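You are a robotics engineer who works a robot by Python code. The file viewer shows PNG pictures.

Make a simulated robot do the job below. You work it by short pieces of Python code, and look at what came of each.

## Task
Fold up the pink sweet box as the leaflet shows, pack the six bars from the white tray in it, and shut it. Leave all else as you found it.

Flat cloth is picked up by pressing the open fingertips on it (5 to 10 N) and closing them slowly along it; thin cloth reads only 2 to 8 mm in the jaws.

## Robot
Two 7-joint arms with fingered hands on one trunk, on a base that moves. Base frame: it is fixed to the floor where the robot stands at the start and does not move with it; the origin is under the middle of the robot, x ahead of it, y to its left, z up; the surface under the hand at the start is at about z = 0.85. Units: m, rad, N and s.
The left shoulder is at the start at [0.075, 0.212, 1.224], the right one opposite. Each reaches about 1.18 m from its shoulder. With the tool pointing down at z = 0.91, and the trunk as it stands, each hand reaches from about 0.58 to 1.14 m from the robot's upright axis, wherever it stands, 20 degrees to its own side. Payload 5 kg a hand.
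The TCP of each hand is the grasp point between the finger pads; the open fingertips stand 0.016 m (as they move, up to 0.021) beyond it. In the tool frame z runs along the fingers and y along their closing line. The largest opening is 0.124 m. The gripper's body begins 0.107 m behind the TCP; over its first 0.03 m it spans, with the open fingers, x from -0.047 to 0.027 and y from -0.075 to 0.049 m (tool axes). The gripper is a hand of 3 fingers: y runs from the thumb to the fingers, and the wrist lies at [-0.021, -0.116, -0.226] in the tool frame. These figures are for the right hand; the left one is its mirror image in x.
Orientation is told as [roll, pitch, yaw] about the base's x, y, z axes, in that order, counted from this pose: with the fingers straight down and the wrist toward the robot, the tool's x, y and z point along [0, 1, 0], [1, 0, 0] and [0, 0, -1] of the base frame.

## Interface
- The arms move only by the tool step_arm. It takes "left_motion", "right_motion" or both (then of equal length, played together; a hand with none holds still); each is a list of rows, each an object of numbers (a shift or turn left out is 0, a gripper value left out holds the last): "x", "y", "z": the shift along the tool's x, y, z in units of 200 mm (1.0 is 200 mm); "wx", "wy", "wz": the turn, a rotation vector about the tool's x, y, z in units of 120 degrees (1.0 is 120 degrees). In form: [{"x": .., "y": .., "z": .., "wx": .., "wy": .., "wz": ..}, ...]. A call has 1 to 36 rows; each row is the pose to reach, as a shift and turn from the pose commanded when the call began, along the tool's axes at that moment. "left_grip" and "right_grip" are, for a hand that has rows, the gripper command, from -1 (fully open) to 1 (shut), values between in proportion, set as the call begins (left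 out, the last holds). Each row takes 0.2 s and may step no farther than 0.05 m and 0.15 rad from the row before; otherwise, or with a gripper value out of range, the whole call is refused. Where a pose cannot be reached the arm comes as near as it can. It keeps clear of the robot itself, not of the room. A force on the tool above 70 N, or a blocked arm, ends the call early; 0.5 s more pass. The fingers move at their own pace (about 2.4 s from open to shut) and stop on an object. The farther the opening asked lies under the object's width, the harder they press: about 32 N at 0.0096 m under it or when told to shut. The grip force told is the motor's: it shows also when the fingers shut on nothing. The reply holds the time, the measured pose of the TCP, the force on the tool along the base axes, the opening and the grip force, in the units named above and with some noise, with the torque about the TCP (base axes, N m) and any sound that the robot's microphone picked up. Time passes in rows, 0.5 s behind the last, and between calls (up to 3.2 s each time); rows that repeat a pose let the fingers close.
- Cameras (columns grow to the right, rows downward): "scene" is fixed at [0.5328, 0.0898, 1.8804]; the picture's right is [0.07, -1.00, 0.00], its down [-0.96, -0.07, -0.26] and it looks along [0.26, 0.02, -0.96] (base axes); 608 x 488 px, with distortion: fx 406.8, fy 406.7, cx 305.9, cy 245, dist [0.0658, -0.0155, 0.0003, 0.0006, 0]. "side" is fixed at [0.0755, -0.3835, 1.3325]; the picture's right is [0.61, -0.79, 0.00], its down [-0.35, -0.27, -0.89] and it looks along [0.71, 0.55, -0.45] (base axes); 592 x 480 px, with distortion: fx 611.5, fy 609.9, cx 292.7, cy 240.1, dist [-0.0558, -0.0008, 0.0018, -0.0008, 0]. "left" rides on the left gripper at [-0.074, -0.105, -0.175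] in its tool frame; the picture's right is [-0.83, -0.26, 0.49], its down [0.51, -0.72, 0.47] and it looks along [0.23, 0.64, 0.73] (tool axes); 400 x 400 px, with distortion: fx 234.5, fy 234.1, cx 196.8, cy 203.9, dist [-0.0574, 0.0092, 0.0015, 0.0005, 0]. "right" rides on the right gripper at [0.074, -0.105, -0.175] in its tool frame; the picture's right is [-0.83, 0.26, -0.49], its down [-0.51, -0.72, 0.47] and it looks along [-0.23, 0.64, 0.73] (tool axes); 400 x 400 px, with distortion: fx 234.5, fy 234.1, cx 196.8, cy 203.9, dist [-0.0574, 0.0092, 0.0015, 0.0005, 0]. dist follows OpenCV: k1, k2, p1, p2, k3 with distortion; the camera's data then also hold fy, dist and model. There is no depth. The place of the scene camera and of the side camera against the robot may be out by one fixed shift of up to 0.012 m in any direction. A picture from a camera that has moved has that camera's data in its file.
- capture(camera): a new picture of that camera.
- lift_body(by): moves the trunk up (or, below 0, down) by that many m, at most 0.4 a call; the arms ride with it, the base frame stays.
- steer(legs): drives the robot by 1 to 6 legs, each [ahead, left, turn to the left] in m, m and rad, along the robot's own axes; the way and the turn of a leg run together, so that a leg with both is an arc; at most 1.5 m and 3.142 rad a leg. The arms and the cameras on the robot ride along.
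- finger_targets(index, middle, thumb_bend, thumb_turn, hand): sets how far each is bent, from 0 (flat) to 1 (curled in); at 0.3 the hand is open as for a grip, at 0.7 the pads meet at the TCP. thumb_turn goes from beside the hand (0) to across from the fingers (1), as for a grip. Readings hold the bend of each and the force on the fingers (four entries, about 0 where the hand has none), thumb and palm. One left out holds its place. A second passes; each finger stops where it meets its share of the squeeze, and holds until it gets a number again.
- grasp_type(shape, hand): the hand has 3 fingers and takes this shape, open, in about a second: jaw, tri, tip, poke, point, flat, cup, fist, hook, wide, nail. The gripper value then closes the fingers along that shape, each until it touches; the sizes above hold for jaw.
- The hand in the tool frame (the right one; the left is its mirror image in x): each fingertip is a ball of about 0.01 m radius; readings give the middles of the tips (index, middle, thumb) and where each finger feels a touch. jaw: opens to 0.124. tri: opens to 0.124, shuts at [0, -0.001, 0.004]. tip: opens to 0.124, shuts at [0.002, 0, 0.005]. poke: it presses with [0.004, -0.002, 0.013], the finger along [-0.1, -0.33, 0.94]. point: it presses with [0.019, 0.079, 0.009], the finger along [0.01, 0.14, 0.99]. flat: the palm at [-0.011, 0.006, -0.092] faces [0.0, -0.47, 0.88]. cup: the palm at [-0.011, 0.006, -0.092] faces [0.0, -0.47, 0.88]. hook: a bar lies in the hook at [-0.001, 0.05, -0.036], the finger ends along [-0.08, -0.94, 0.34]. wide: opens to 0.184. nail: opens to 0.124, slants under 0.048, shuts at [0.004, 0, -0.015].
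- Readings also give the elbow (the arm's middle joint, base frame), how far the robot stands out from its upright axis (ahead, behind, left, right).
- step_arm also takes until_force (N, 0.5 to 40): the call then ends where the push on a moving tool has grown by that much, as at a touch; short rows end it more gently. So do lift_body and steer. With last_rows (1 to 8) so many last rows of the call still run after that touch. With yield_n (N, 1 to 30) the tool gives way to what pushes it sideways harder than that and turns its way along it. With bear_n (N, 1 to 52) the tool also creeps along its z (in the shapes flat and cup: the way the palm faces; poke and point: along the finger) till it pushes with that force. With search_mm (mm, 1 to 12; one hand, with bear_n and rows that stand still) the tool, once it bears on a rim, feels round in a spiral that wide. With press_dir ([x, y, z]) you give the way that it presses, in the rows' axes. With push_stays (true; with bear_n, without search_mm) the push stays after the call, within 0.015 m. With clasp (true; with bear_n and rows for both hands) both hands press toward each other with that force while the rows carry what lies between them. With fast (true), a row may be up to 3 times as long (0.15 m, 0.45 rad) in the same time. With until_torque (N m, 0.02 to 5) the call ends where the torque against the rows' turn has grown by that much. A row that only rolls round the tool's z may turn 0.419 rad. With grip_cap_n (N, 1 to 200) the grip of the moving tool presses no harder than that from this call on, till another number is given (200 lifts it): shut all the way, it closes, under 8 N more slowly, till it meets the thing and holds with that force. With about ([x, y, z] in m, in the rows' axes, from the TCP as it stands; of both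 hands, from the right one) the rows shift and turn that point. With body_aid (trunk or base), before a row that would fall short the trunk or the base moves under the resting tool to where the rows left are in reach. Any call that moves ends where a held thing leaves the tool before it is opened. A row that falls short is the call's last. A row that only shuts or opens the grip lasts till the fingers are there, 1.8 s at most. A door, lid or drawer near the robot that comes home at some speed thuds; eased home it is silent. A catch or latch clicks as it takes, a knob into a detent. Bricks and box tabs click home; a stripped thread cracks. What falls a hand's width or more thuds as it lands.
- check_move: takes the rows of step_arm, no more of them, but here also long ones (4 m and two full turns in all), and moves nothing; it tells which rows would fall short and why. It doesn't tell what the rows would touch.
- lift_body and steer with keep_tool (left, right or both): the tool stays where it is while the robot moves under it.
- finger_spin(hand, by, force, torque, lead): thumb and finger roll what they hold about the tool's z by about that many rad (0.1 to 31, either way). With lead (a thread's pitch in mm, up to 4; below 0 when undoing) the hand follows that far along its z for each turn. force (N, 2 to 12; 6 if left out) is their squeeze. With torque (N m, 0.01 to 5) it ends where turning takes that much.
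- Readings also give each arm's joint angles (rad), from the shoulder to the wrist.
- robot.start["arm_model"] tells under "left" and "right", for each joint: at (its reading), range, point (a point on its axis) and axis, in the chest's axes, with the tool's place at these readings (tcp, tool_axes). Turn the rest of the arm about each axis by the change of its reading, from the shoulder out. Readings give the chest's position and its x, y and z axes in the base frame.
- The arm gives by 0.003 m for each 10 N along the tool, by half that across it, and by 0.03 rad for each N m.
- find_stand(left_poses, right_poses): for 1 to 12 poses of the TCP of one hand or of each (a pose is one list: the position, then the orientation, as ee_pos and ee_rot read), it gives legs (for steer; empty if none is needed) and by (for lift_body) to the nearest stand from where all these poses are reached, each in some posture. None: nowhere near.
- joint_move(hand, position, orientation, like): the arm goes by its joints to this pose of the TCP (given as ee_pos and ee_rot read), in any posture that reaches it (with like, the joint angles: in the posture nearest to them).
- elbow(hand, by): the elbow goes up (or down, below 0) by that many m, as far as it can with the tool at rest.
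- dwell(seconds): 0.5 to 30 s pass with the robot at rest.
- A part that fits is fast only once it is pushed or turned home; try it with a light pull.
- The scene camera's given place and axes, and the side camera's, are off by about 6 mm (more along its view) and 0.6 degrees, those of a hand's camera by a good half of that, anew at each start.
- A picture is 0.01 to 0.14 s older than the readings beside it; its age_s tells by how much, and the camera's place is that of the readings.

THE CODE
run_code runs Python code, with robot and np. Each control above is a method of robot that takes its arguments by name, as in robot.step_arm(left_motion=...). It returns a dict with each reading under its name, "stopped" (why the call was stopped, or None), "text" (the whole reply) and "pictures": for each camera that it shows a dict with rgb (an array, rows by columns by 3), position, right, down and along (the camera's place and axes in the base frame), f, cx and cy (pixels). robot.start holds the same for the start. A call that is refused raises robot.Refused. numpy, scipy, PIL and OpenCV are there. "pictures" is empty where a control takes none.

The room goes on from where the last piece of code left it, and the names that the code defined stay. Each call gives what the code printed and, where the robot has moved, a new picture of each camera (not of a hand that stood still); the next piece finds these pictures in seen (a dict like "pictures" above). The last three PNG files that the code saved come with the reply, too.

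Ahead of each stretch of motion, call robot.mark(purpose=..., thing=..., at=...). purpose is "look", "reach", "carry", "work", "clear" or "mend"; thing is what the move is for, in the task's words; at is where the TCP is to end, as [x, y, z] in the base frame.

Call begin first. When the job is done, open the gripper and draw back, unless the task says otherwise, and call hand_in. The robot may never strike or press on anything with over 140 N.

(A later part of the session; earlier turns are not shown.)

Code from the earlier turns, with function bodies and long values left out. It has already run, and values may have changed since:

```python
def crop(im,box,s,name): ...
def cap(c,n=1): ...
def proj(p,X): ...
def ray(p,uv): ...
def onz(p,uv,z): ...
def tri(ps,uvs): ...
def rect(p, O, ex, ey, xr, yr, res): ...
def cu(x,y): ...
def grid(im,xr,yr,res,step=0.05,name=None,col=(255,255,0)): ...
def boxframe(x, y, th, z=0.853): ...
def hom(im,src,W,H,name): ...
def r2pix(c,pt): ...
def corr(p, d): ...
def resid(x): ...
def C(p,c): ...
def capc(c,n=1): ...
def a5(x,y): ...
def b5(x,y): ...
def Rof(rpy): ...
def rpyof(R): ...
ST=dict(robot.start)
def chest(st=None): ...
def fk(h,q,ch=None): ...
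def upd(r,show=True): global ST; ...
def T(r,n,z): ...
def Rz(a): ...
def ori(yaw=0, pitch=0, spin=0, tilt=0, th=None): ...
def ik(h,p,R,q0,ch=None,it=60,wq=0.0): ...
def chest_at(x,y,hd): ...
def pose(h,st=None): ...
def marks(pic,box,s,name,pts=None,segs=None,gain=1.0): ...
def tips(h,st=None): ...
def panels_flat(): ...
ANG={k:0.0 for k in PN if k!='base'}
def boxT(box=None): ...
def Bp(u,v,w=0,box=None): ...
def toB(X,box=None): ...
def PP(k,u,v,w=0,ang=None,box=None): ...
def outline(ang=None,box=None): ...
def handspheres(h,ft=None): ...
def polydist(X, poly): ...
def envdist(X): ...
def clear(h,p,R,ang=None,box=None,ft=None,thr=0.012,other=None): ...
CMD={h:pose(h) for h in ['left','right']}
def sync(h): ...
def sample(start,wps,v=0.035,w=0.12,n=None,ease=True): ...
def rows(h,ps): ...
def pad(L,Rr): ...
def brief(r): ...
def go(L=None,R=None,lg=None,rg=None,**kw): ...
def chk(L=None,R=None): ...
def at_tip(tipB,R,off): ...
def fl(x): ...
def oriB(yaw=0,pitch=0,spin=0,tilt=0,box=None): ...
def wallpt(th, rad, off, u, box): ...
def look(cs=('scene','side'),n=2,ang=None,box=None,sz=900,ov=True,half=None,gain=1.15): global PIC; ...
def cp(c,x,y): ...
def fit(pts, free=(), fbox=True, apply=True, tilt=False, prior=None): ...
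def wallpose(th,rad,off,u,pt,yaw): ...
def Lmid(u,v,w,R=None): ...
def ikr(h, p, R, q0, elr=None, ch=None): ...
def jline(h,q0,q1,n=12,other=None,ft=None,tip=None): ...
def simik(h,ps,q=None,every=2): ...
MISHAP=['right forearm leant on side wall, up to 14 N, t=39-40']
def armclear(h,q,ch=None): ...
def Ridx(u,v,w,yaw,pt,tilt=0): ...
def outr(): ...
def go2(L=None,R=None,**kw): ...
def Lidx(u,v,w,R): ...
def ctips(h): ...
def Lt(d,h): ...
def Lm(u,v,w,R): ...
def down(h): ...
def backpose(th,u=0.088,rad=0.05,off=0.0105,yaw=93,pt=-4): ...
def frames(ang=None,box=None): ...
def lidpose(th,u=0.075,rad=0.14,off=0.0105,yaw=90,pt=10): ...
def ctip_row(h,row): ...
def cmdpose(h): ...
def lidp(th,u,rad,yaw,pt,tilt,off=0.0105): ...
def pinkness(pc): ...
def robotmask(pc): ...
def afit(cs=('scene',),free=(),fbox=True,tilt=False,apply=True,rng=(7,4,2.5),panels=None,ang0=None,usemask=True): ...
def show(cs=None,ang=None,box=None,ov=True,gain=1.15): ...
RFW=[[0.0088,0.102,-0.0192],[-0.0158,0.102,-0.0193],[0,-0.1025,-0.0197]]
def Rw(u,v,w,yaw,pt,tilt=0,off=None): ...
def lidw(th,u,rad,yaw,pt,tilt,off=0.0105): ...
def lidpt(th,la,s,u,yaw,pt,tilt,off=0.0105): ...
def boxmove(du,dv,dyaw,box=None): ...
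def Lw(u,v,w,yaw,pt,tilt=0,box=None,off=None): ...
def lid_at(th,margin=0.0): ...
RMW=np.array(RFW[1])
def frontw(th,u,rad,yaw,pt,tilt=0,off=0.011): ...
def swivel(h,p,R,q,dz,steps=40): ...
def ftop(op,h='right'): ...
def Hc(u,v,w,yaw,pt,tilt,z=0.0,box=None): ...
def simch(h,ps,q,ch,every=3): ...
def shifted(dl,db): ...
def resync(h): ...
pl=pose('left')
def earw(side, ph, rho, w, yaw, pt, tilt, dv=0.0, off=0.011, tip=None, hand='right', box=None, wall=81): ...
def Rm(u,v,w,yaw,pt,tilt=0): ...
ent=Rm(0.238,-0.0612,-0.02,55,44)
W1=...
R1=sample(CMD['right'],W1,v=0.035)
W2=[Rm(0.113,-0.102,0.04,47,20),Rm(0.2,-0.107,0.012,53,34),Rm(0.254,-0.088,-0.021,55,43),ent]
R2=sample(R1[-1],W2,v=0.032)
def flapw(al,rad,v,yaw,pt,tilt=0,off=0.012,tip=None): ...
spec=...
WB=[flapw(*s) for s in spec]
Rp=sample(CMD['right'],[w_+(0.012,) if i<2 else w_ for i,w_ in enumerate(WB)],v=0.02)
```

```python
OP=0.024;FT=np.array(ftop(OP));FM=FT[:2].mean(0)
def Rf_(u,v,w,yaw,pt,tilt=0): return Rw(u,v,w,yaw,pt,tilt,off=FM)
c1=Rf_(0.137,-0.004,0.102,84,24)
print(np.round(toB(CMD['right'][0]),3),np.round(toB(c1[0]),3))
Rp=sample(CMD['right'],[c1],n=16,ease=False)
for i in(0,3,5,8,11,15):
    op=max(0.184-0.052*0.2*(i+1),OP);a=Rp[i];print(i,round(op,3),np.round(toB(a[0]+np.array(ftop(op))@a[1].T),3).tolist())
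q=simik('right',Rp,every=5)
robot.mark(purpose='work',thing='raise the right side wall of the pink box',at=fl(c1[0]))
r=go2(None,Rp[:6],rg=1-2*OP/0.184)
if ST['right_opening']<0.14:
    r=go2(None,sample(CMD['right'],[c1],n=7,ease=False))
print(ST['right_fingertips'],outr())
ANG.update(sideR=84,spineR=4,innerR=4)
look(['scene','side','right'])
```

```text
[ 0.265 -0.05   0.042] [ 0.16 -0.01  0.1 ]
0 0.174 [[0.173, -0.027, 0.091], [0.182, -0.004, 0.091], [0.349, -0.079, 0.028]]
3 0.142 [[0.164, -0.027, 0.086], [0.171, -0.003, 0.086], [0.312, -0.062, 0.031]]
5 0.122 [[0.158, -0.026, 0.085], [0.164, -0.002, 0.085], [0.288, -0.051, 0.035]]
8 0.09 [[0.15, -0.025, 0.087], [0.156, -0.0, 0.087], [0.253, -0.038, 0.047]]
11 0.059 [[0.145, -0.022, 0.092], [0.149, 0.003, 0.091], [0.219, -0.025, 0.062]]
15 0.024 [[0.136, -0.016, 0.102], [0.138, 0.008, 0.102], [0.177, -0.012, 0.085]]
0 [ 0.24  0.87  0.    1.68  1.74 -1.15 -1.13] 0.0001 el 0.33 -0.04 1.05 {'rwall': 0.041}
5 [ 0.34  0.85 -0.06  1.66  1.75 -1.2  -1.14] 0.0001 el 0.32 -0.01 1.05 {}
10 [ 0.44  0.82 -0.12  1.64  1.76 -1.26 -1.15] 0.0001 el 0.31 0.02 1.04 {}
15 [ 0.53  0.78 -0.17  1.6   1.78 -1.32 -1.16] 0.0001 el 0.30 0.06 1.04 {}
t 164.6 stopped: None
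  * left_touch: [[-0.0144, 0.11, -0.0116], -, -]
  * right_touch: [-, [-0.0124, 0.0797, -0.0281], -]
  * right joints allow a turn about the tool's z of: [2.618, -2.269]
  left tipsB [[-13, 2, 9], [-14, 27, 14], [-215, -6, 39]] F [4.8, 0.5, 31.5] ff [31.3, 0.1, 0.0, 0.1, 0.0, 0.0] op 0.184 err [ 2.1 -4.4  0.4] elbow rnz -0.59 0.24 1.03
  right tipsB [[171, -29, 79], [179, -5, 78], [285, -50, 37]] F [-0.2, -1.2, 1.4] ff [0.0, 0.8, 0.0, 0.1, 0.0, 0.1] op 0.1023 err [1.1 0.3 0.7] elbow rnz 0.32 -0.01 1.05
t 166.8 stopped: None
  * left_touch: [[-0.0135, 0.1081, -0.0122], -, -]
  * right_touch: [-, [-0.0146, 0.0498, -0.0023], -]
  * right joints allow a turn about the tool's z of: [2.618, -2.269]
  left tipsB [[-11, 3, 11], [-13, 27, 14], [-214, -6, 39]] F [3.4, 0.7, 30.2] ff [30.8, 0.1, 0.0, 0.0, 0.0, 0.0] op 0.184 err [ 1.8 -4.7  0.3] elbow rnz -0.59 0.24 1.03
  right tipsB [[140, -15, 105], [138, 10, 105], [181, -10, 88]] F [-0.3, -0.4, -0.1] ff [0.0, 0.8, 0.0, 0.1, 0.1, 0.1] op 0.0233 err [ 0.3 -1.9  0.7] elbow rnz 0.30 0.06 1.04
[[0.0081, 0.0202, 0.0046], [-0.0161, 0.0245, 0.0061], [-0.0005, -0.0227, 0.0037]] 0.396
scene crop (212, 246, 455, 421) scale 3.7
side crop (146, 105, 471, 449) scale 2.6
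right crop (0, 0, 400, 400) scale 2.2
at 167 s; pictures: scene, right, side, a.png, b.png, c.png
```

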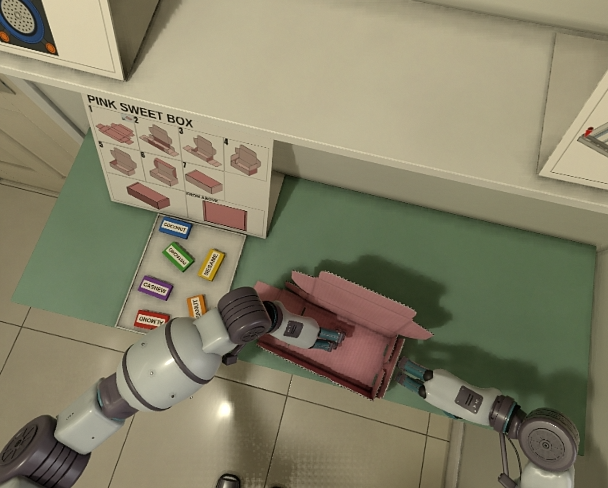

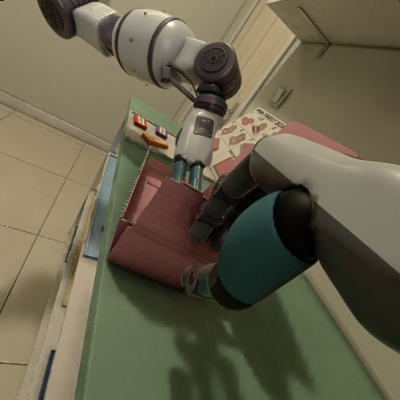

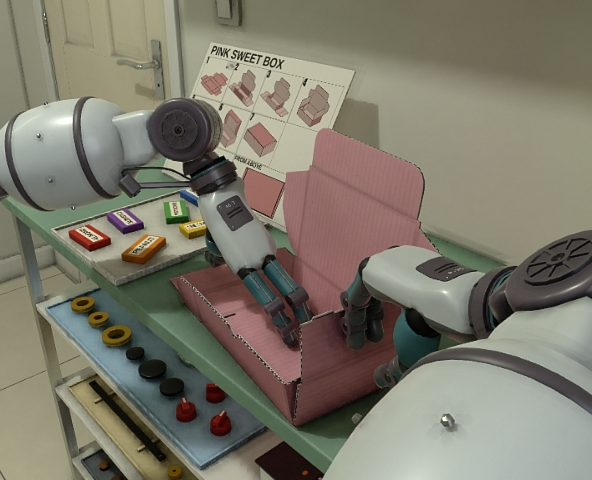

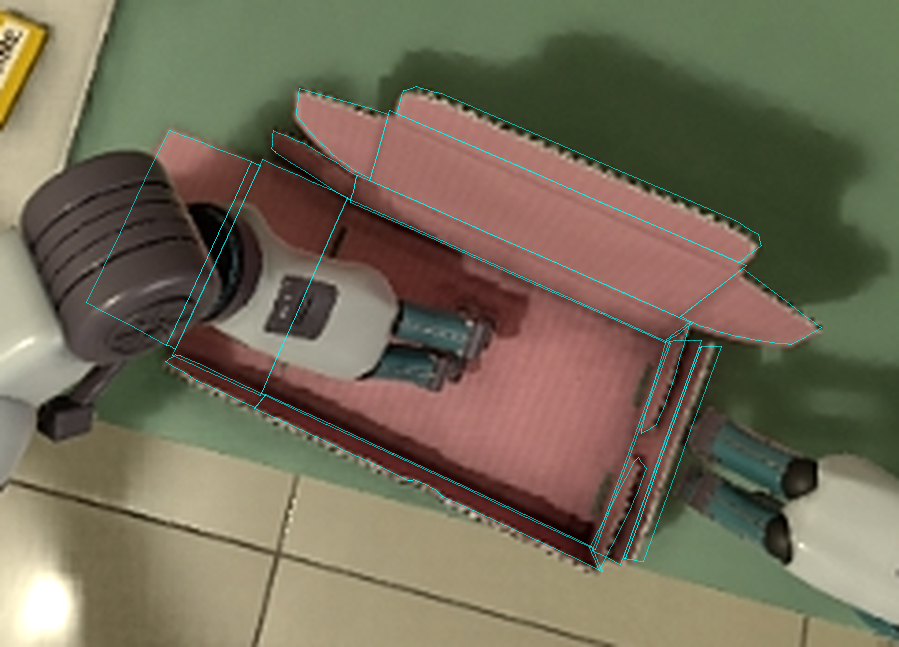

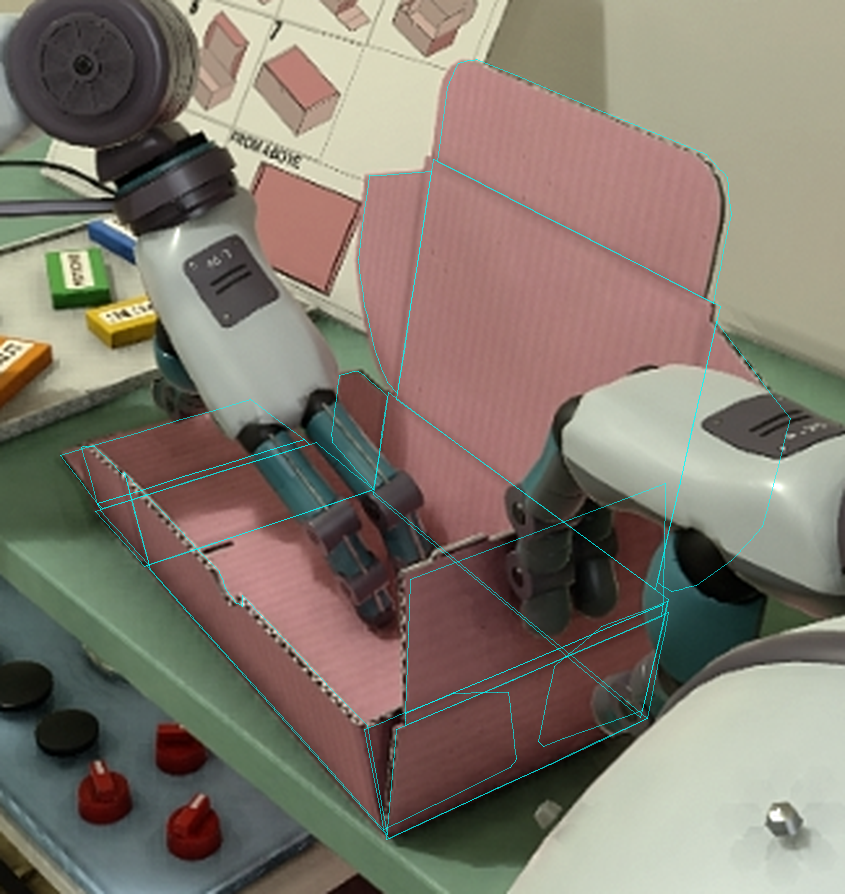

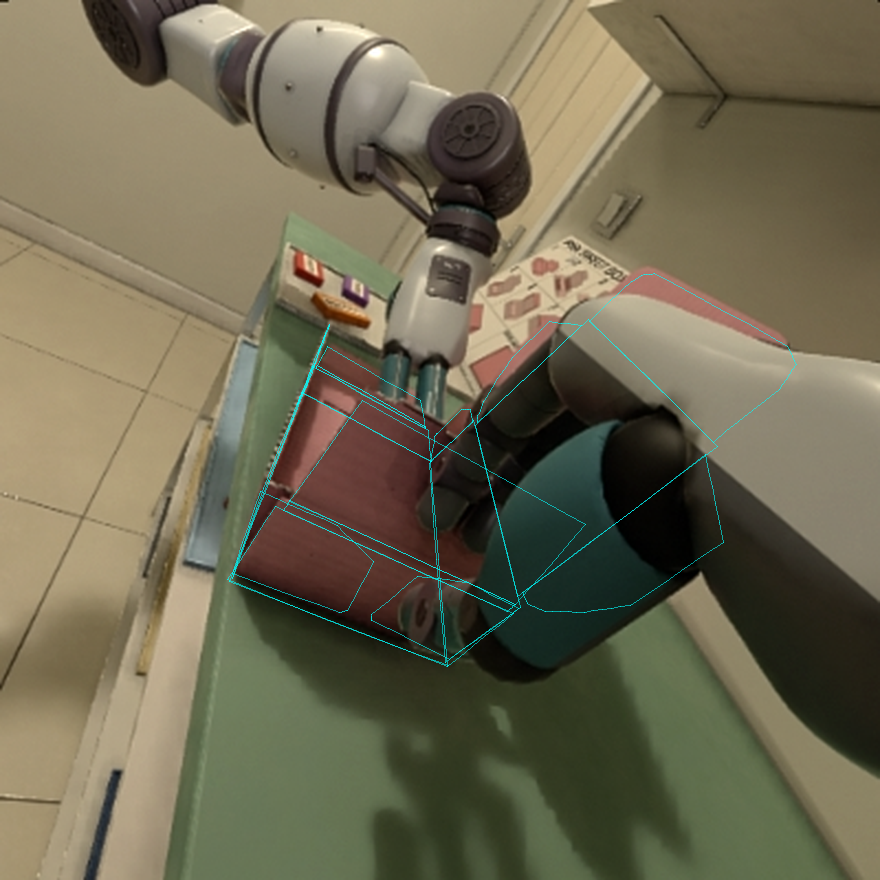

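```python
FT=np.array([[0.0083,0.0205,0.005],[-0.016,0.024,0.006],[-0.0003,-0.0227,0.0037]]);FM=FT[:2].mean(0)
WD=[Rf_(0.122,-0.003,0.103,86,24),Rf_(0.103,-0.002,0.099,87,21),Rf_(0.09,-0.001,0.089,88,16),Rf_(0.0855,0,0.0755,89,11)]
Rp=sample(CMD['right'],WD,v=0.009)
for a in Rp[::2]+[Rp[-1]]: print(np.round(toB(a[0]+FT@a[1].T),3).tolist(),{k:v for k,v in clear('right',*a,ft=FT,thr=0.015,other=pl).items() if not any(s in k for s in('inner','spine','side'))})
q=simik('right',Rp,every=5)
robot.mark(purpose='work',thing='roll the right inner wall of the pink box over',at=fl(Rp[-1][0]))
r=go2(None,Rp)
ANG.update(sideR=92,spineR=50,innerR=38)
look(['scene','side','right','left'][:3])
```

```text
[[0.134, -0.016, 0.104], [0.133, 0.009, 0.104], [0.175, -0.011, 0.087]] {}
[[0.118, -0.015, 0.102], [0.116, 0.01, 0.102], [0.159, -0.009, 0.086]] {}
[[0.102, -0.014, 0.098], [0.1, 0.01, 0.098], [0.143, -0.008, 0.084]] {}
[[0.09, -0.013, 0.086], [0.087, 0.011, 0.086], [0.132, -0.006, 0.076]] {}
[[0.087, -0.012, 0.076], [0.084, 0.012, 0.075], [0.13, -0.004, 0.069]] {'thumb-earFR': 9.0}
[[0.087, -0.012, 0.076], [0.084, 0.012, 0.075], [0.13, -0.004, 0.069]] {'thumb-earFR': 9.0}
0 [ 0.54  0.77 -0.18  1.6   1.77 -1.33 -1.16] 0.0 el 0.29 0.06 1.04 {}
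5 [ 0.63  0.74 -0.29  1.61  1.66 -1.35 -1.09] 0.0 el 0.28 0.09 1.04 {}
8 [ 0.68  0.74 -0.37  1.61  1.56 -1.37 -1.05] 0.0001 el 0.28 0.11 1.05 {}
t 168.9 stopped: None
  * left_touch: [[-0.0133, 0.1106, -0.0122], -, -]
  * right_touch: [[0.0134, 0.0219, 0.0161], -, -]
  * right joints allow a turn about the tool's z of: [2.443, -2.269]
  left tipsB [[-13, 2, 10], [-14, 27, 14], [-215, -6, 39]] F [3.9, 0.5, 31.4] ff [31.8, 0.0, 0.0, 0.0, 0.0, 0.0] op 0.1835 err [ 1.9 -4.1  0.5] elbow rnz -0.59 0.24 1.03
  right tipsB [[87, -13, 80], [87, 11, 80], [130, -4, 72]] F [-1.5, -1.0, 5.8] ff [5.6, 0.0, 0.0, 0.1, 0.0, 0.1] op 0.0234 err [-0.3 -0.2  3.8] elbow rnz 0.28 0.11 1.05
scene crop (212, 246, 455, 421) scale 3.7
side crop (146, 105, 471, 449) scale 2.6
right crop (0, 0, 400, 400) scale 2.2
at 169 s; pictures: scene, right, side, a.png, b.png, c.png
```

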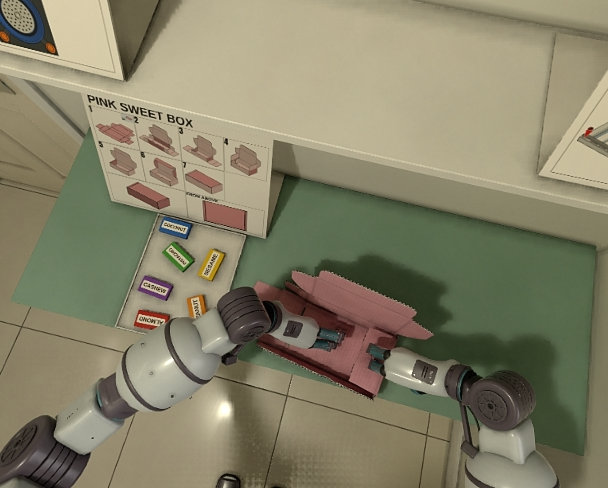

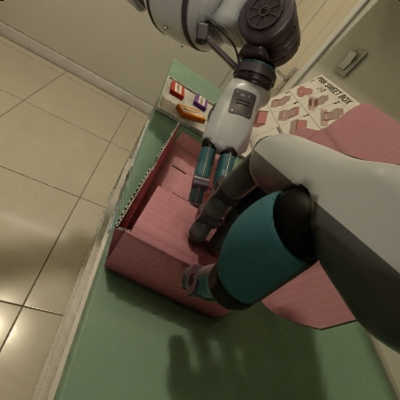

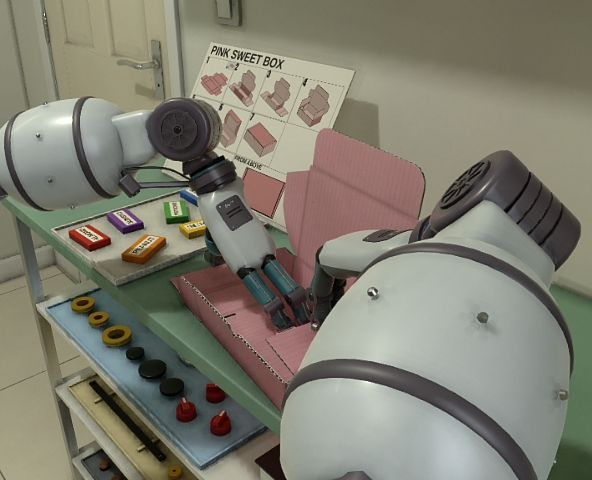

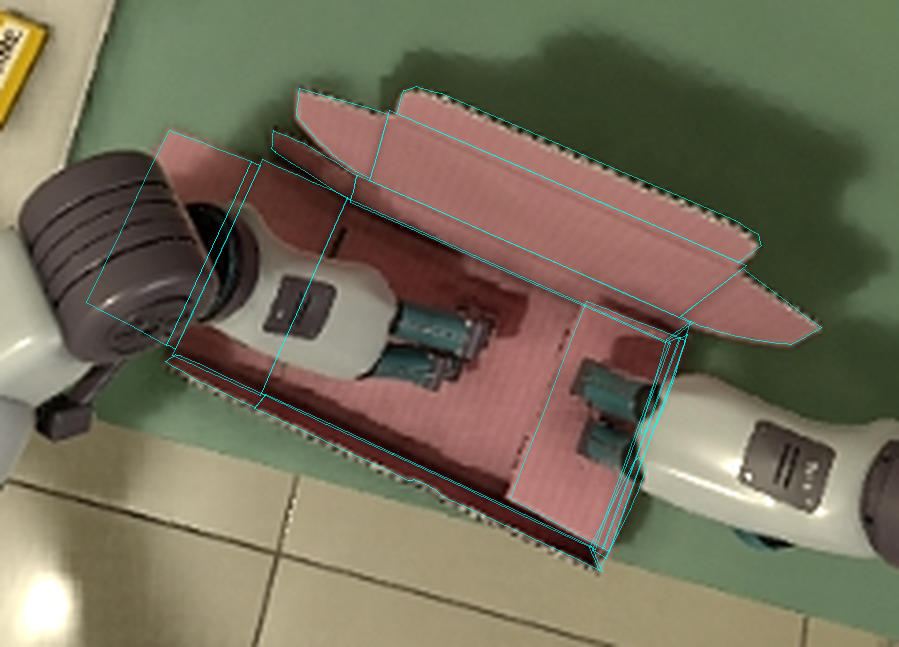

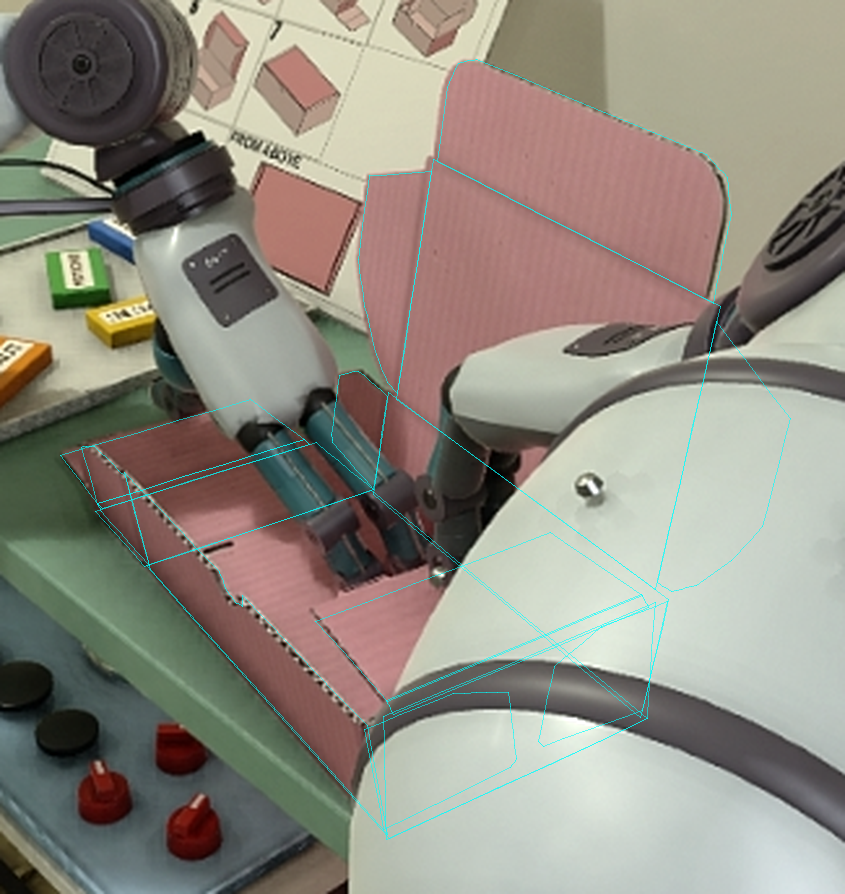

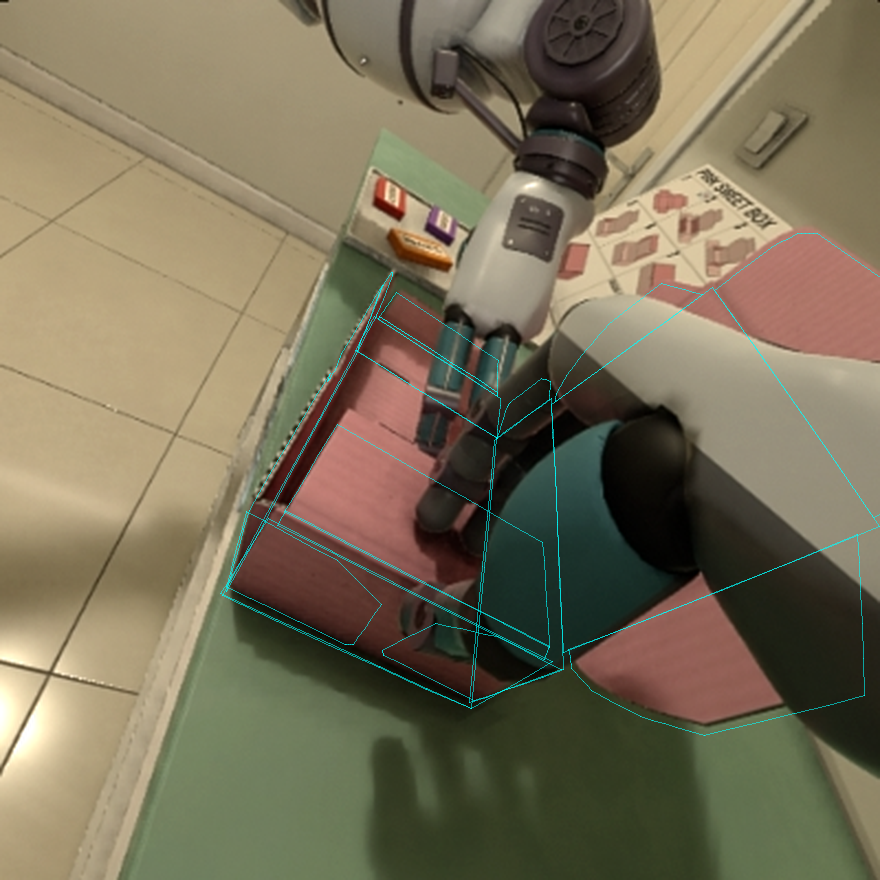

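```python
WD=[Rf_(0.0855,0,0.058,90,6),Rf_(0.085,0,0.04,90,-1),Rf_(0.085,0,0.024,90,-7)]
Rp=sample(CMD['right'],WD,v=0.0075,ease=False)
for a in Rp[::2]+[Rp[-1]]: print(np.round(toB(a[0]+FT@a[1].T),3).tolist(),{k:v for k,v in clear('right',*a,ft=FT,thr=0.012,other=pl).items() if not any(s in k for s in('inner','spine','ear'))})
q=simik('right',Rp,every=5)
r=go2(None,Rp,until_force=20)
ANG.update(sideR=89,spineR=80,innerR=80)
look(['scene','right','left'])
```

```text
[[0.087, -0.012, 0.067], [0.084, 0.012, 0.067], [0.13, -0.004, 0.062]] {'thumb-sideR': 4.4}
[[0.087, -0.012, 0.05], [0.084, 0.012, 0.05], [0.13, -0.004, 0.05]] {'thumb-sideR': 4.1}
[[0.087, -0.012, 0.033], [0.083, 0.012, 0.032], [0.13, -0.004, 0.037]] {'thumb-sideR': 3.0}
[[0.087, -0.012, 0.025], [0.083, 0.012, 0.023], [0.129, -0.004, 0.031]] {'thumb-sideR': 2.5}
0 [ 0.7   0.73 -0.4   1.61  1.53 -1.39 -1.04] 0.0 el 0.28 0.11 1.05 {}
5 [ 0.78  0.72 -0.56  1.62  1.3  -1.45 -0.93] 0.0 el 0.27 0.14 1.06 {}
t 171.2 stopped: None
  * left_touch: [[-0.0126, 0.1111, -0.0123], -, -]
  * right_touch: [[0.0091, 0.0146, 0.0099], [-0.0174, 0.0184, 0.0149], [0.0002, -0.0144, 0.0018]]
  * right joints allow a turn about the tool's z of: [3.491, -2.443]
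  left tipsB [[-13, 3, 10], [-14, 27, 14], [-215, -6, 39]] F [3.9, -0.7, 31.3] ff [31.1, 0.0, 0.0, 0.1, 0.0, 0.0] op 0.1836 err [ 1.7 -4.   0.5] elbow rnz -0.59 0.24 1.03
  right tipsB [[81, -12, 30], [82, 11, 32], [127, -5, 37]] F [2.8, 3.4, 8.1] ff [3.5, 5.2, 0.0, 0.0, 0.6, 0.0] op 0.0227 err [1.  3.7 6.3] elbow rnz 0.27 0.14 1.06
scene crop (212, 246, 455, 421) scale 3.7
right crop (0, 0, 400, 400) scale 2.2
left crop (0, 0, 400, 400) scale 2.2
at 171 s; pictures: scene, right, side, a.png, b.png, c.png
```

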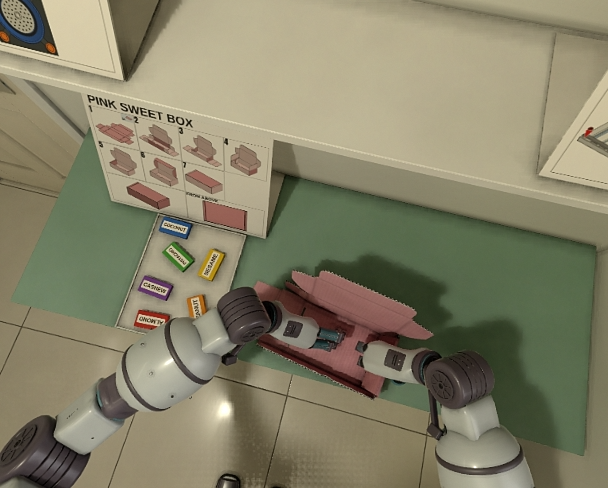

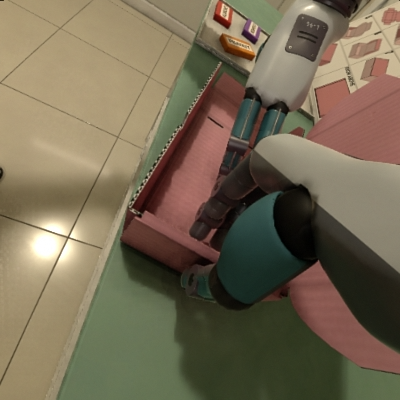

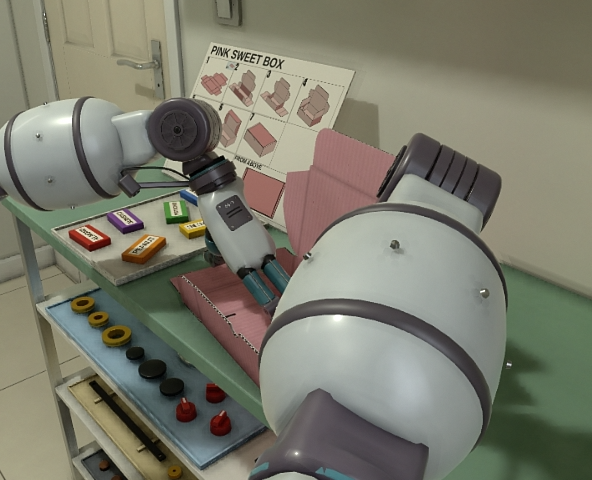

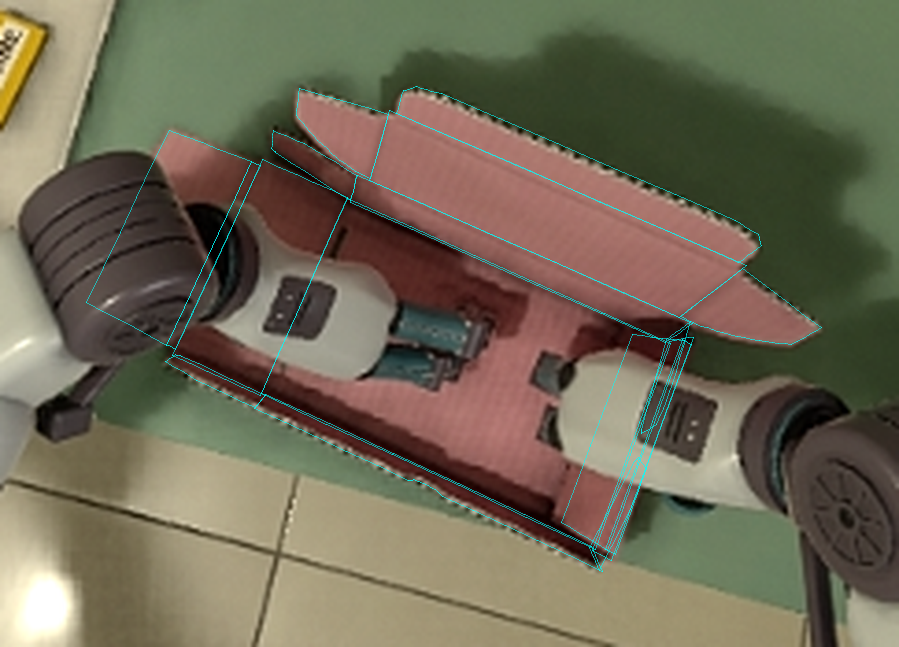

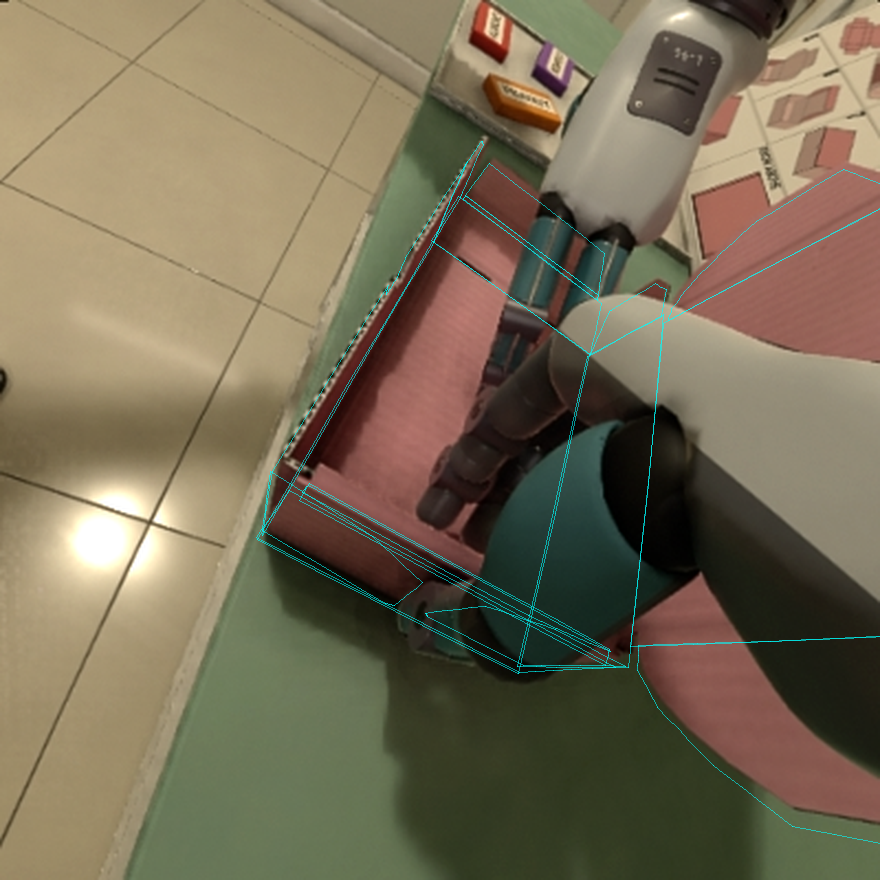

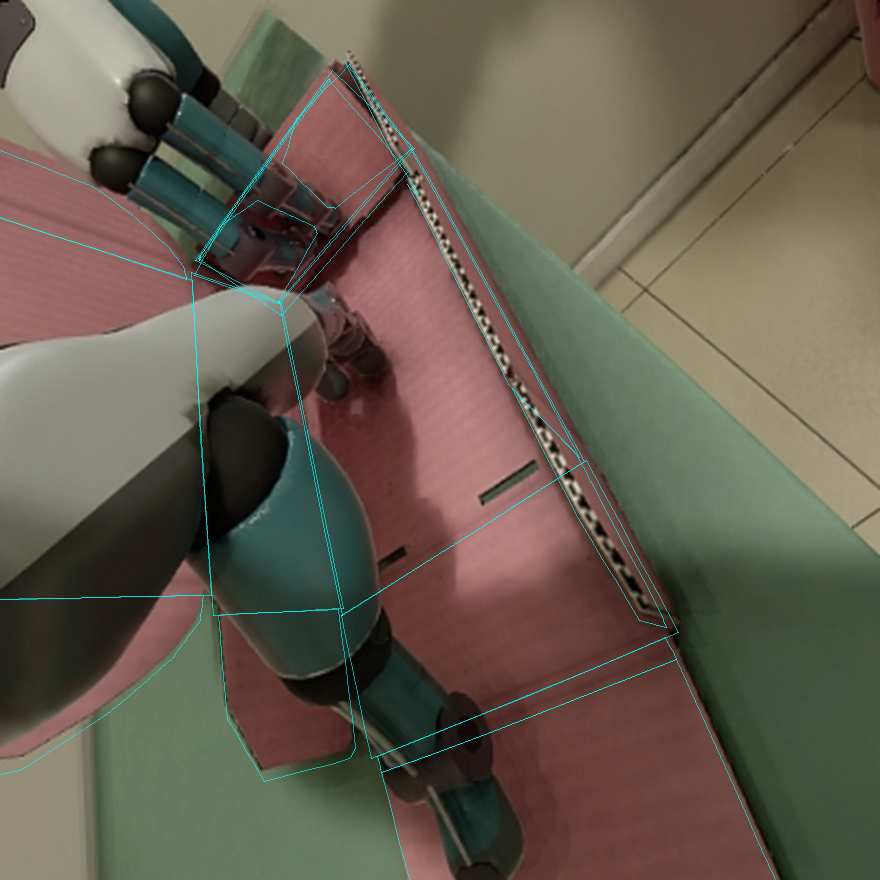

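```python
a=Rf_(0.0905,0,0.023,90,-7)
robot.mark(purpose='work',thing='press the right inner wall of the pink box home',at=fl(a[0]))
r=go2(None,[a]*7,rg=1.0)
print(ST['right_fingertips'],ST['right_gripper_force'])
ANG.update(sideR=90,spineR=88,innerR=90)
look(['left','right','scene'])
```

```text
t 172.8 stopped: None
  * left_mean force: [3.5, -1.8, 30.69]
  * left_touch: [[-0.0138, 0.1102, -0.0124], -, -]
  * right_mean force: [5.46, 9.6, 7.07]
  * right_touch: [[0.0089, 0.0156, 0.0094], [-0.0189, 0.0186, 0.0129], [-0.0006, -0.0099, 0.0013]]
  * right joints allow a turn about the tool's z of: [3.491, -2.443]
  left tipsB [[-13, 2, 10], [-14, 27, 14], [-214, -6, 38]] F [3.8, -2.3, 31.1] ff [30.7, 0.0, 0.0, 0.0, 0.1, 0.1] op 0.1839 err [ 1.7 -4.3  0.3] elbow rnz -0.59 0.24 1.03
  right tipsB [[85, -14, 29], [84, 12, 30], [126, -4, 37]] F [5.9, 9.2, 7.1] ff [9.6, 4.9, 0.1, 0.0, 1.6, 0.0] op 0.0232 err [1.1 5.7 6.4] elbow rnz 0.27 0.14 1.06
[[0.0094, 0.0222, 0.0064], [-0.0163, 0.0226, 0.0049], [-0.0005, -0.0202, 0.0027]] 4.9
left crop (0, 0, 400, 400) scale 2.2
right crop (0, 0, 400, 400) scale 2.2
scene crop (212, 246, 455, 421) scale 3.7
at 173 s; pictures: scene, side, a.png, b.png, c.png
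```

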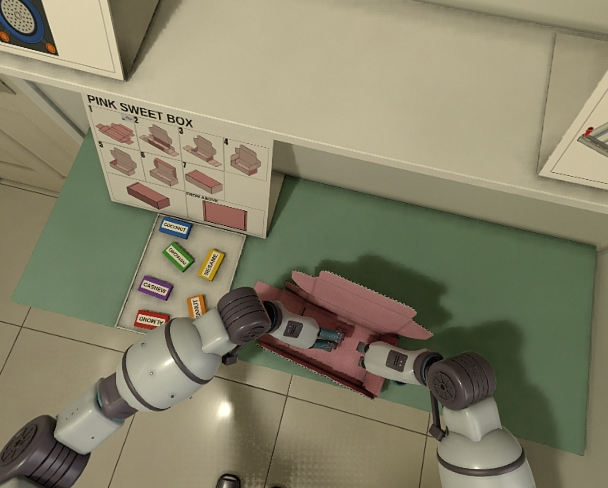

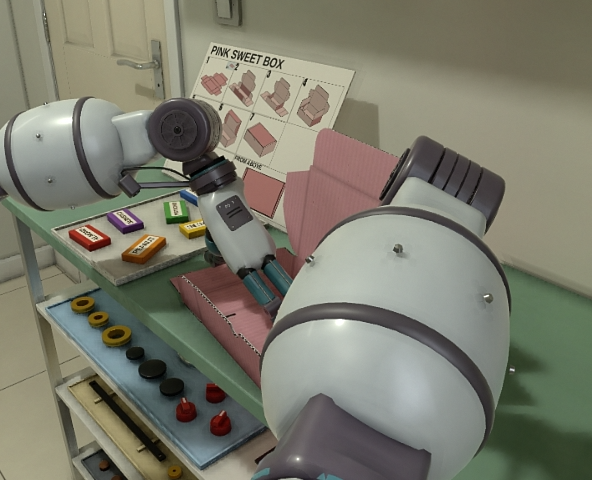

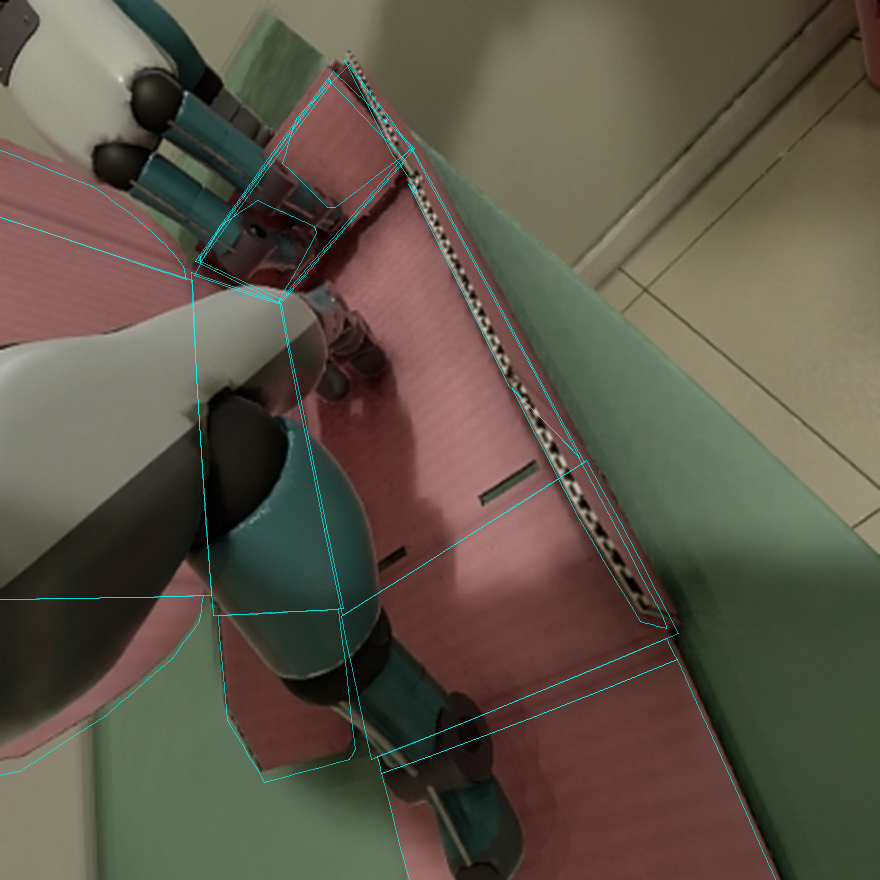

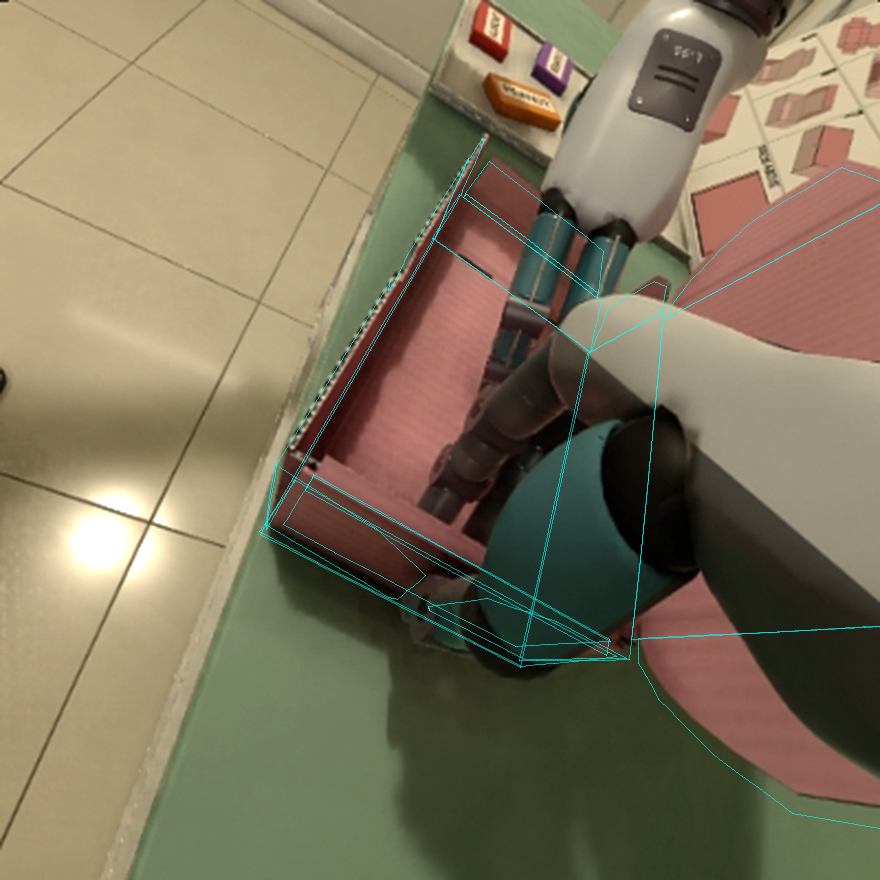

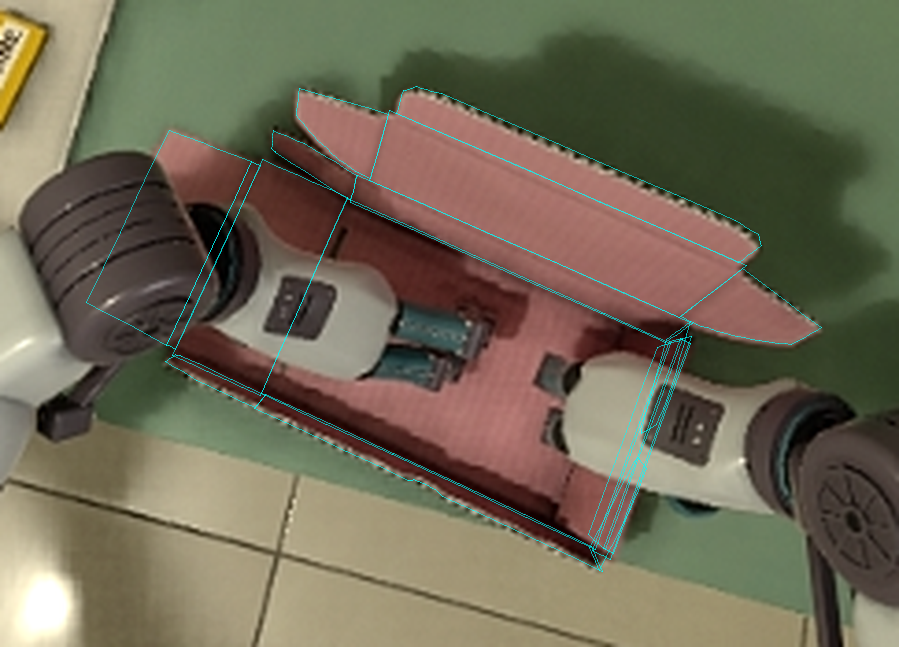

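```python
ANG.update(sideR=93,spineR=60,innerR=92)
pr=capc('right',4);pl_=capc('left',4)
marks(pr,(110,180,200,260),10,'a.png',segs=None,gain=1.6)
marks(pl_,(120,15,210,115),9,'b.png',segs=None,gain=1.7)
marks(pr,(110,180,200,260),10,'c.png',segs=outline(),gain=1.6)
```

```text
at 173 s; pictures: a.png, b.png, c.png
```

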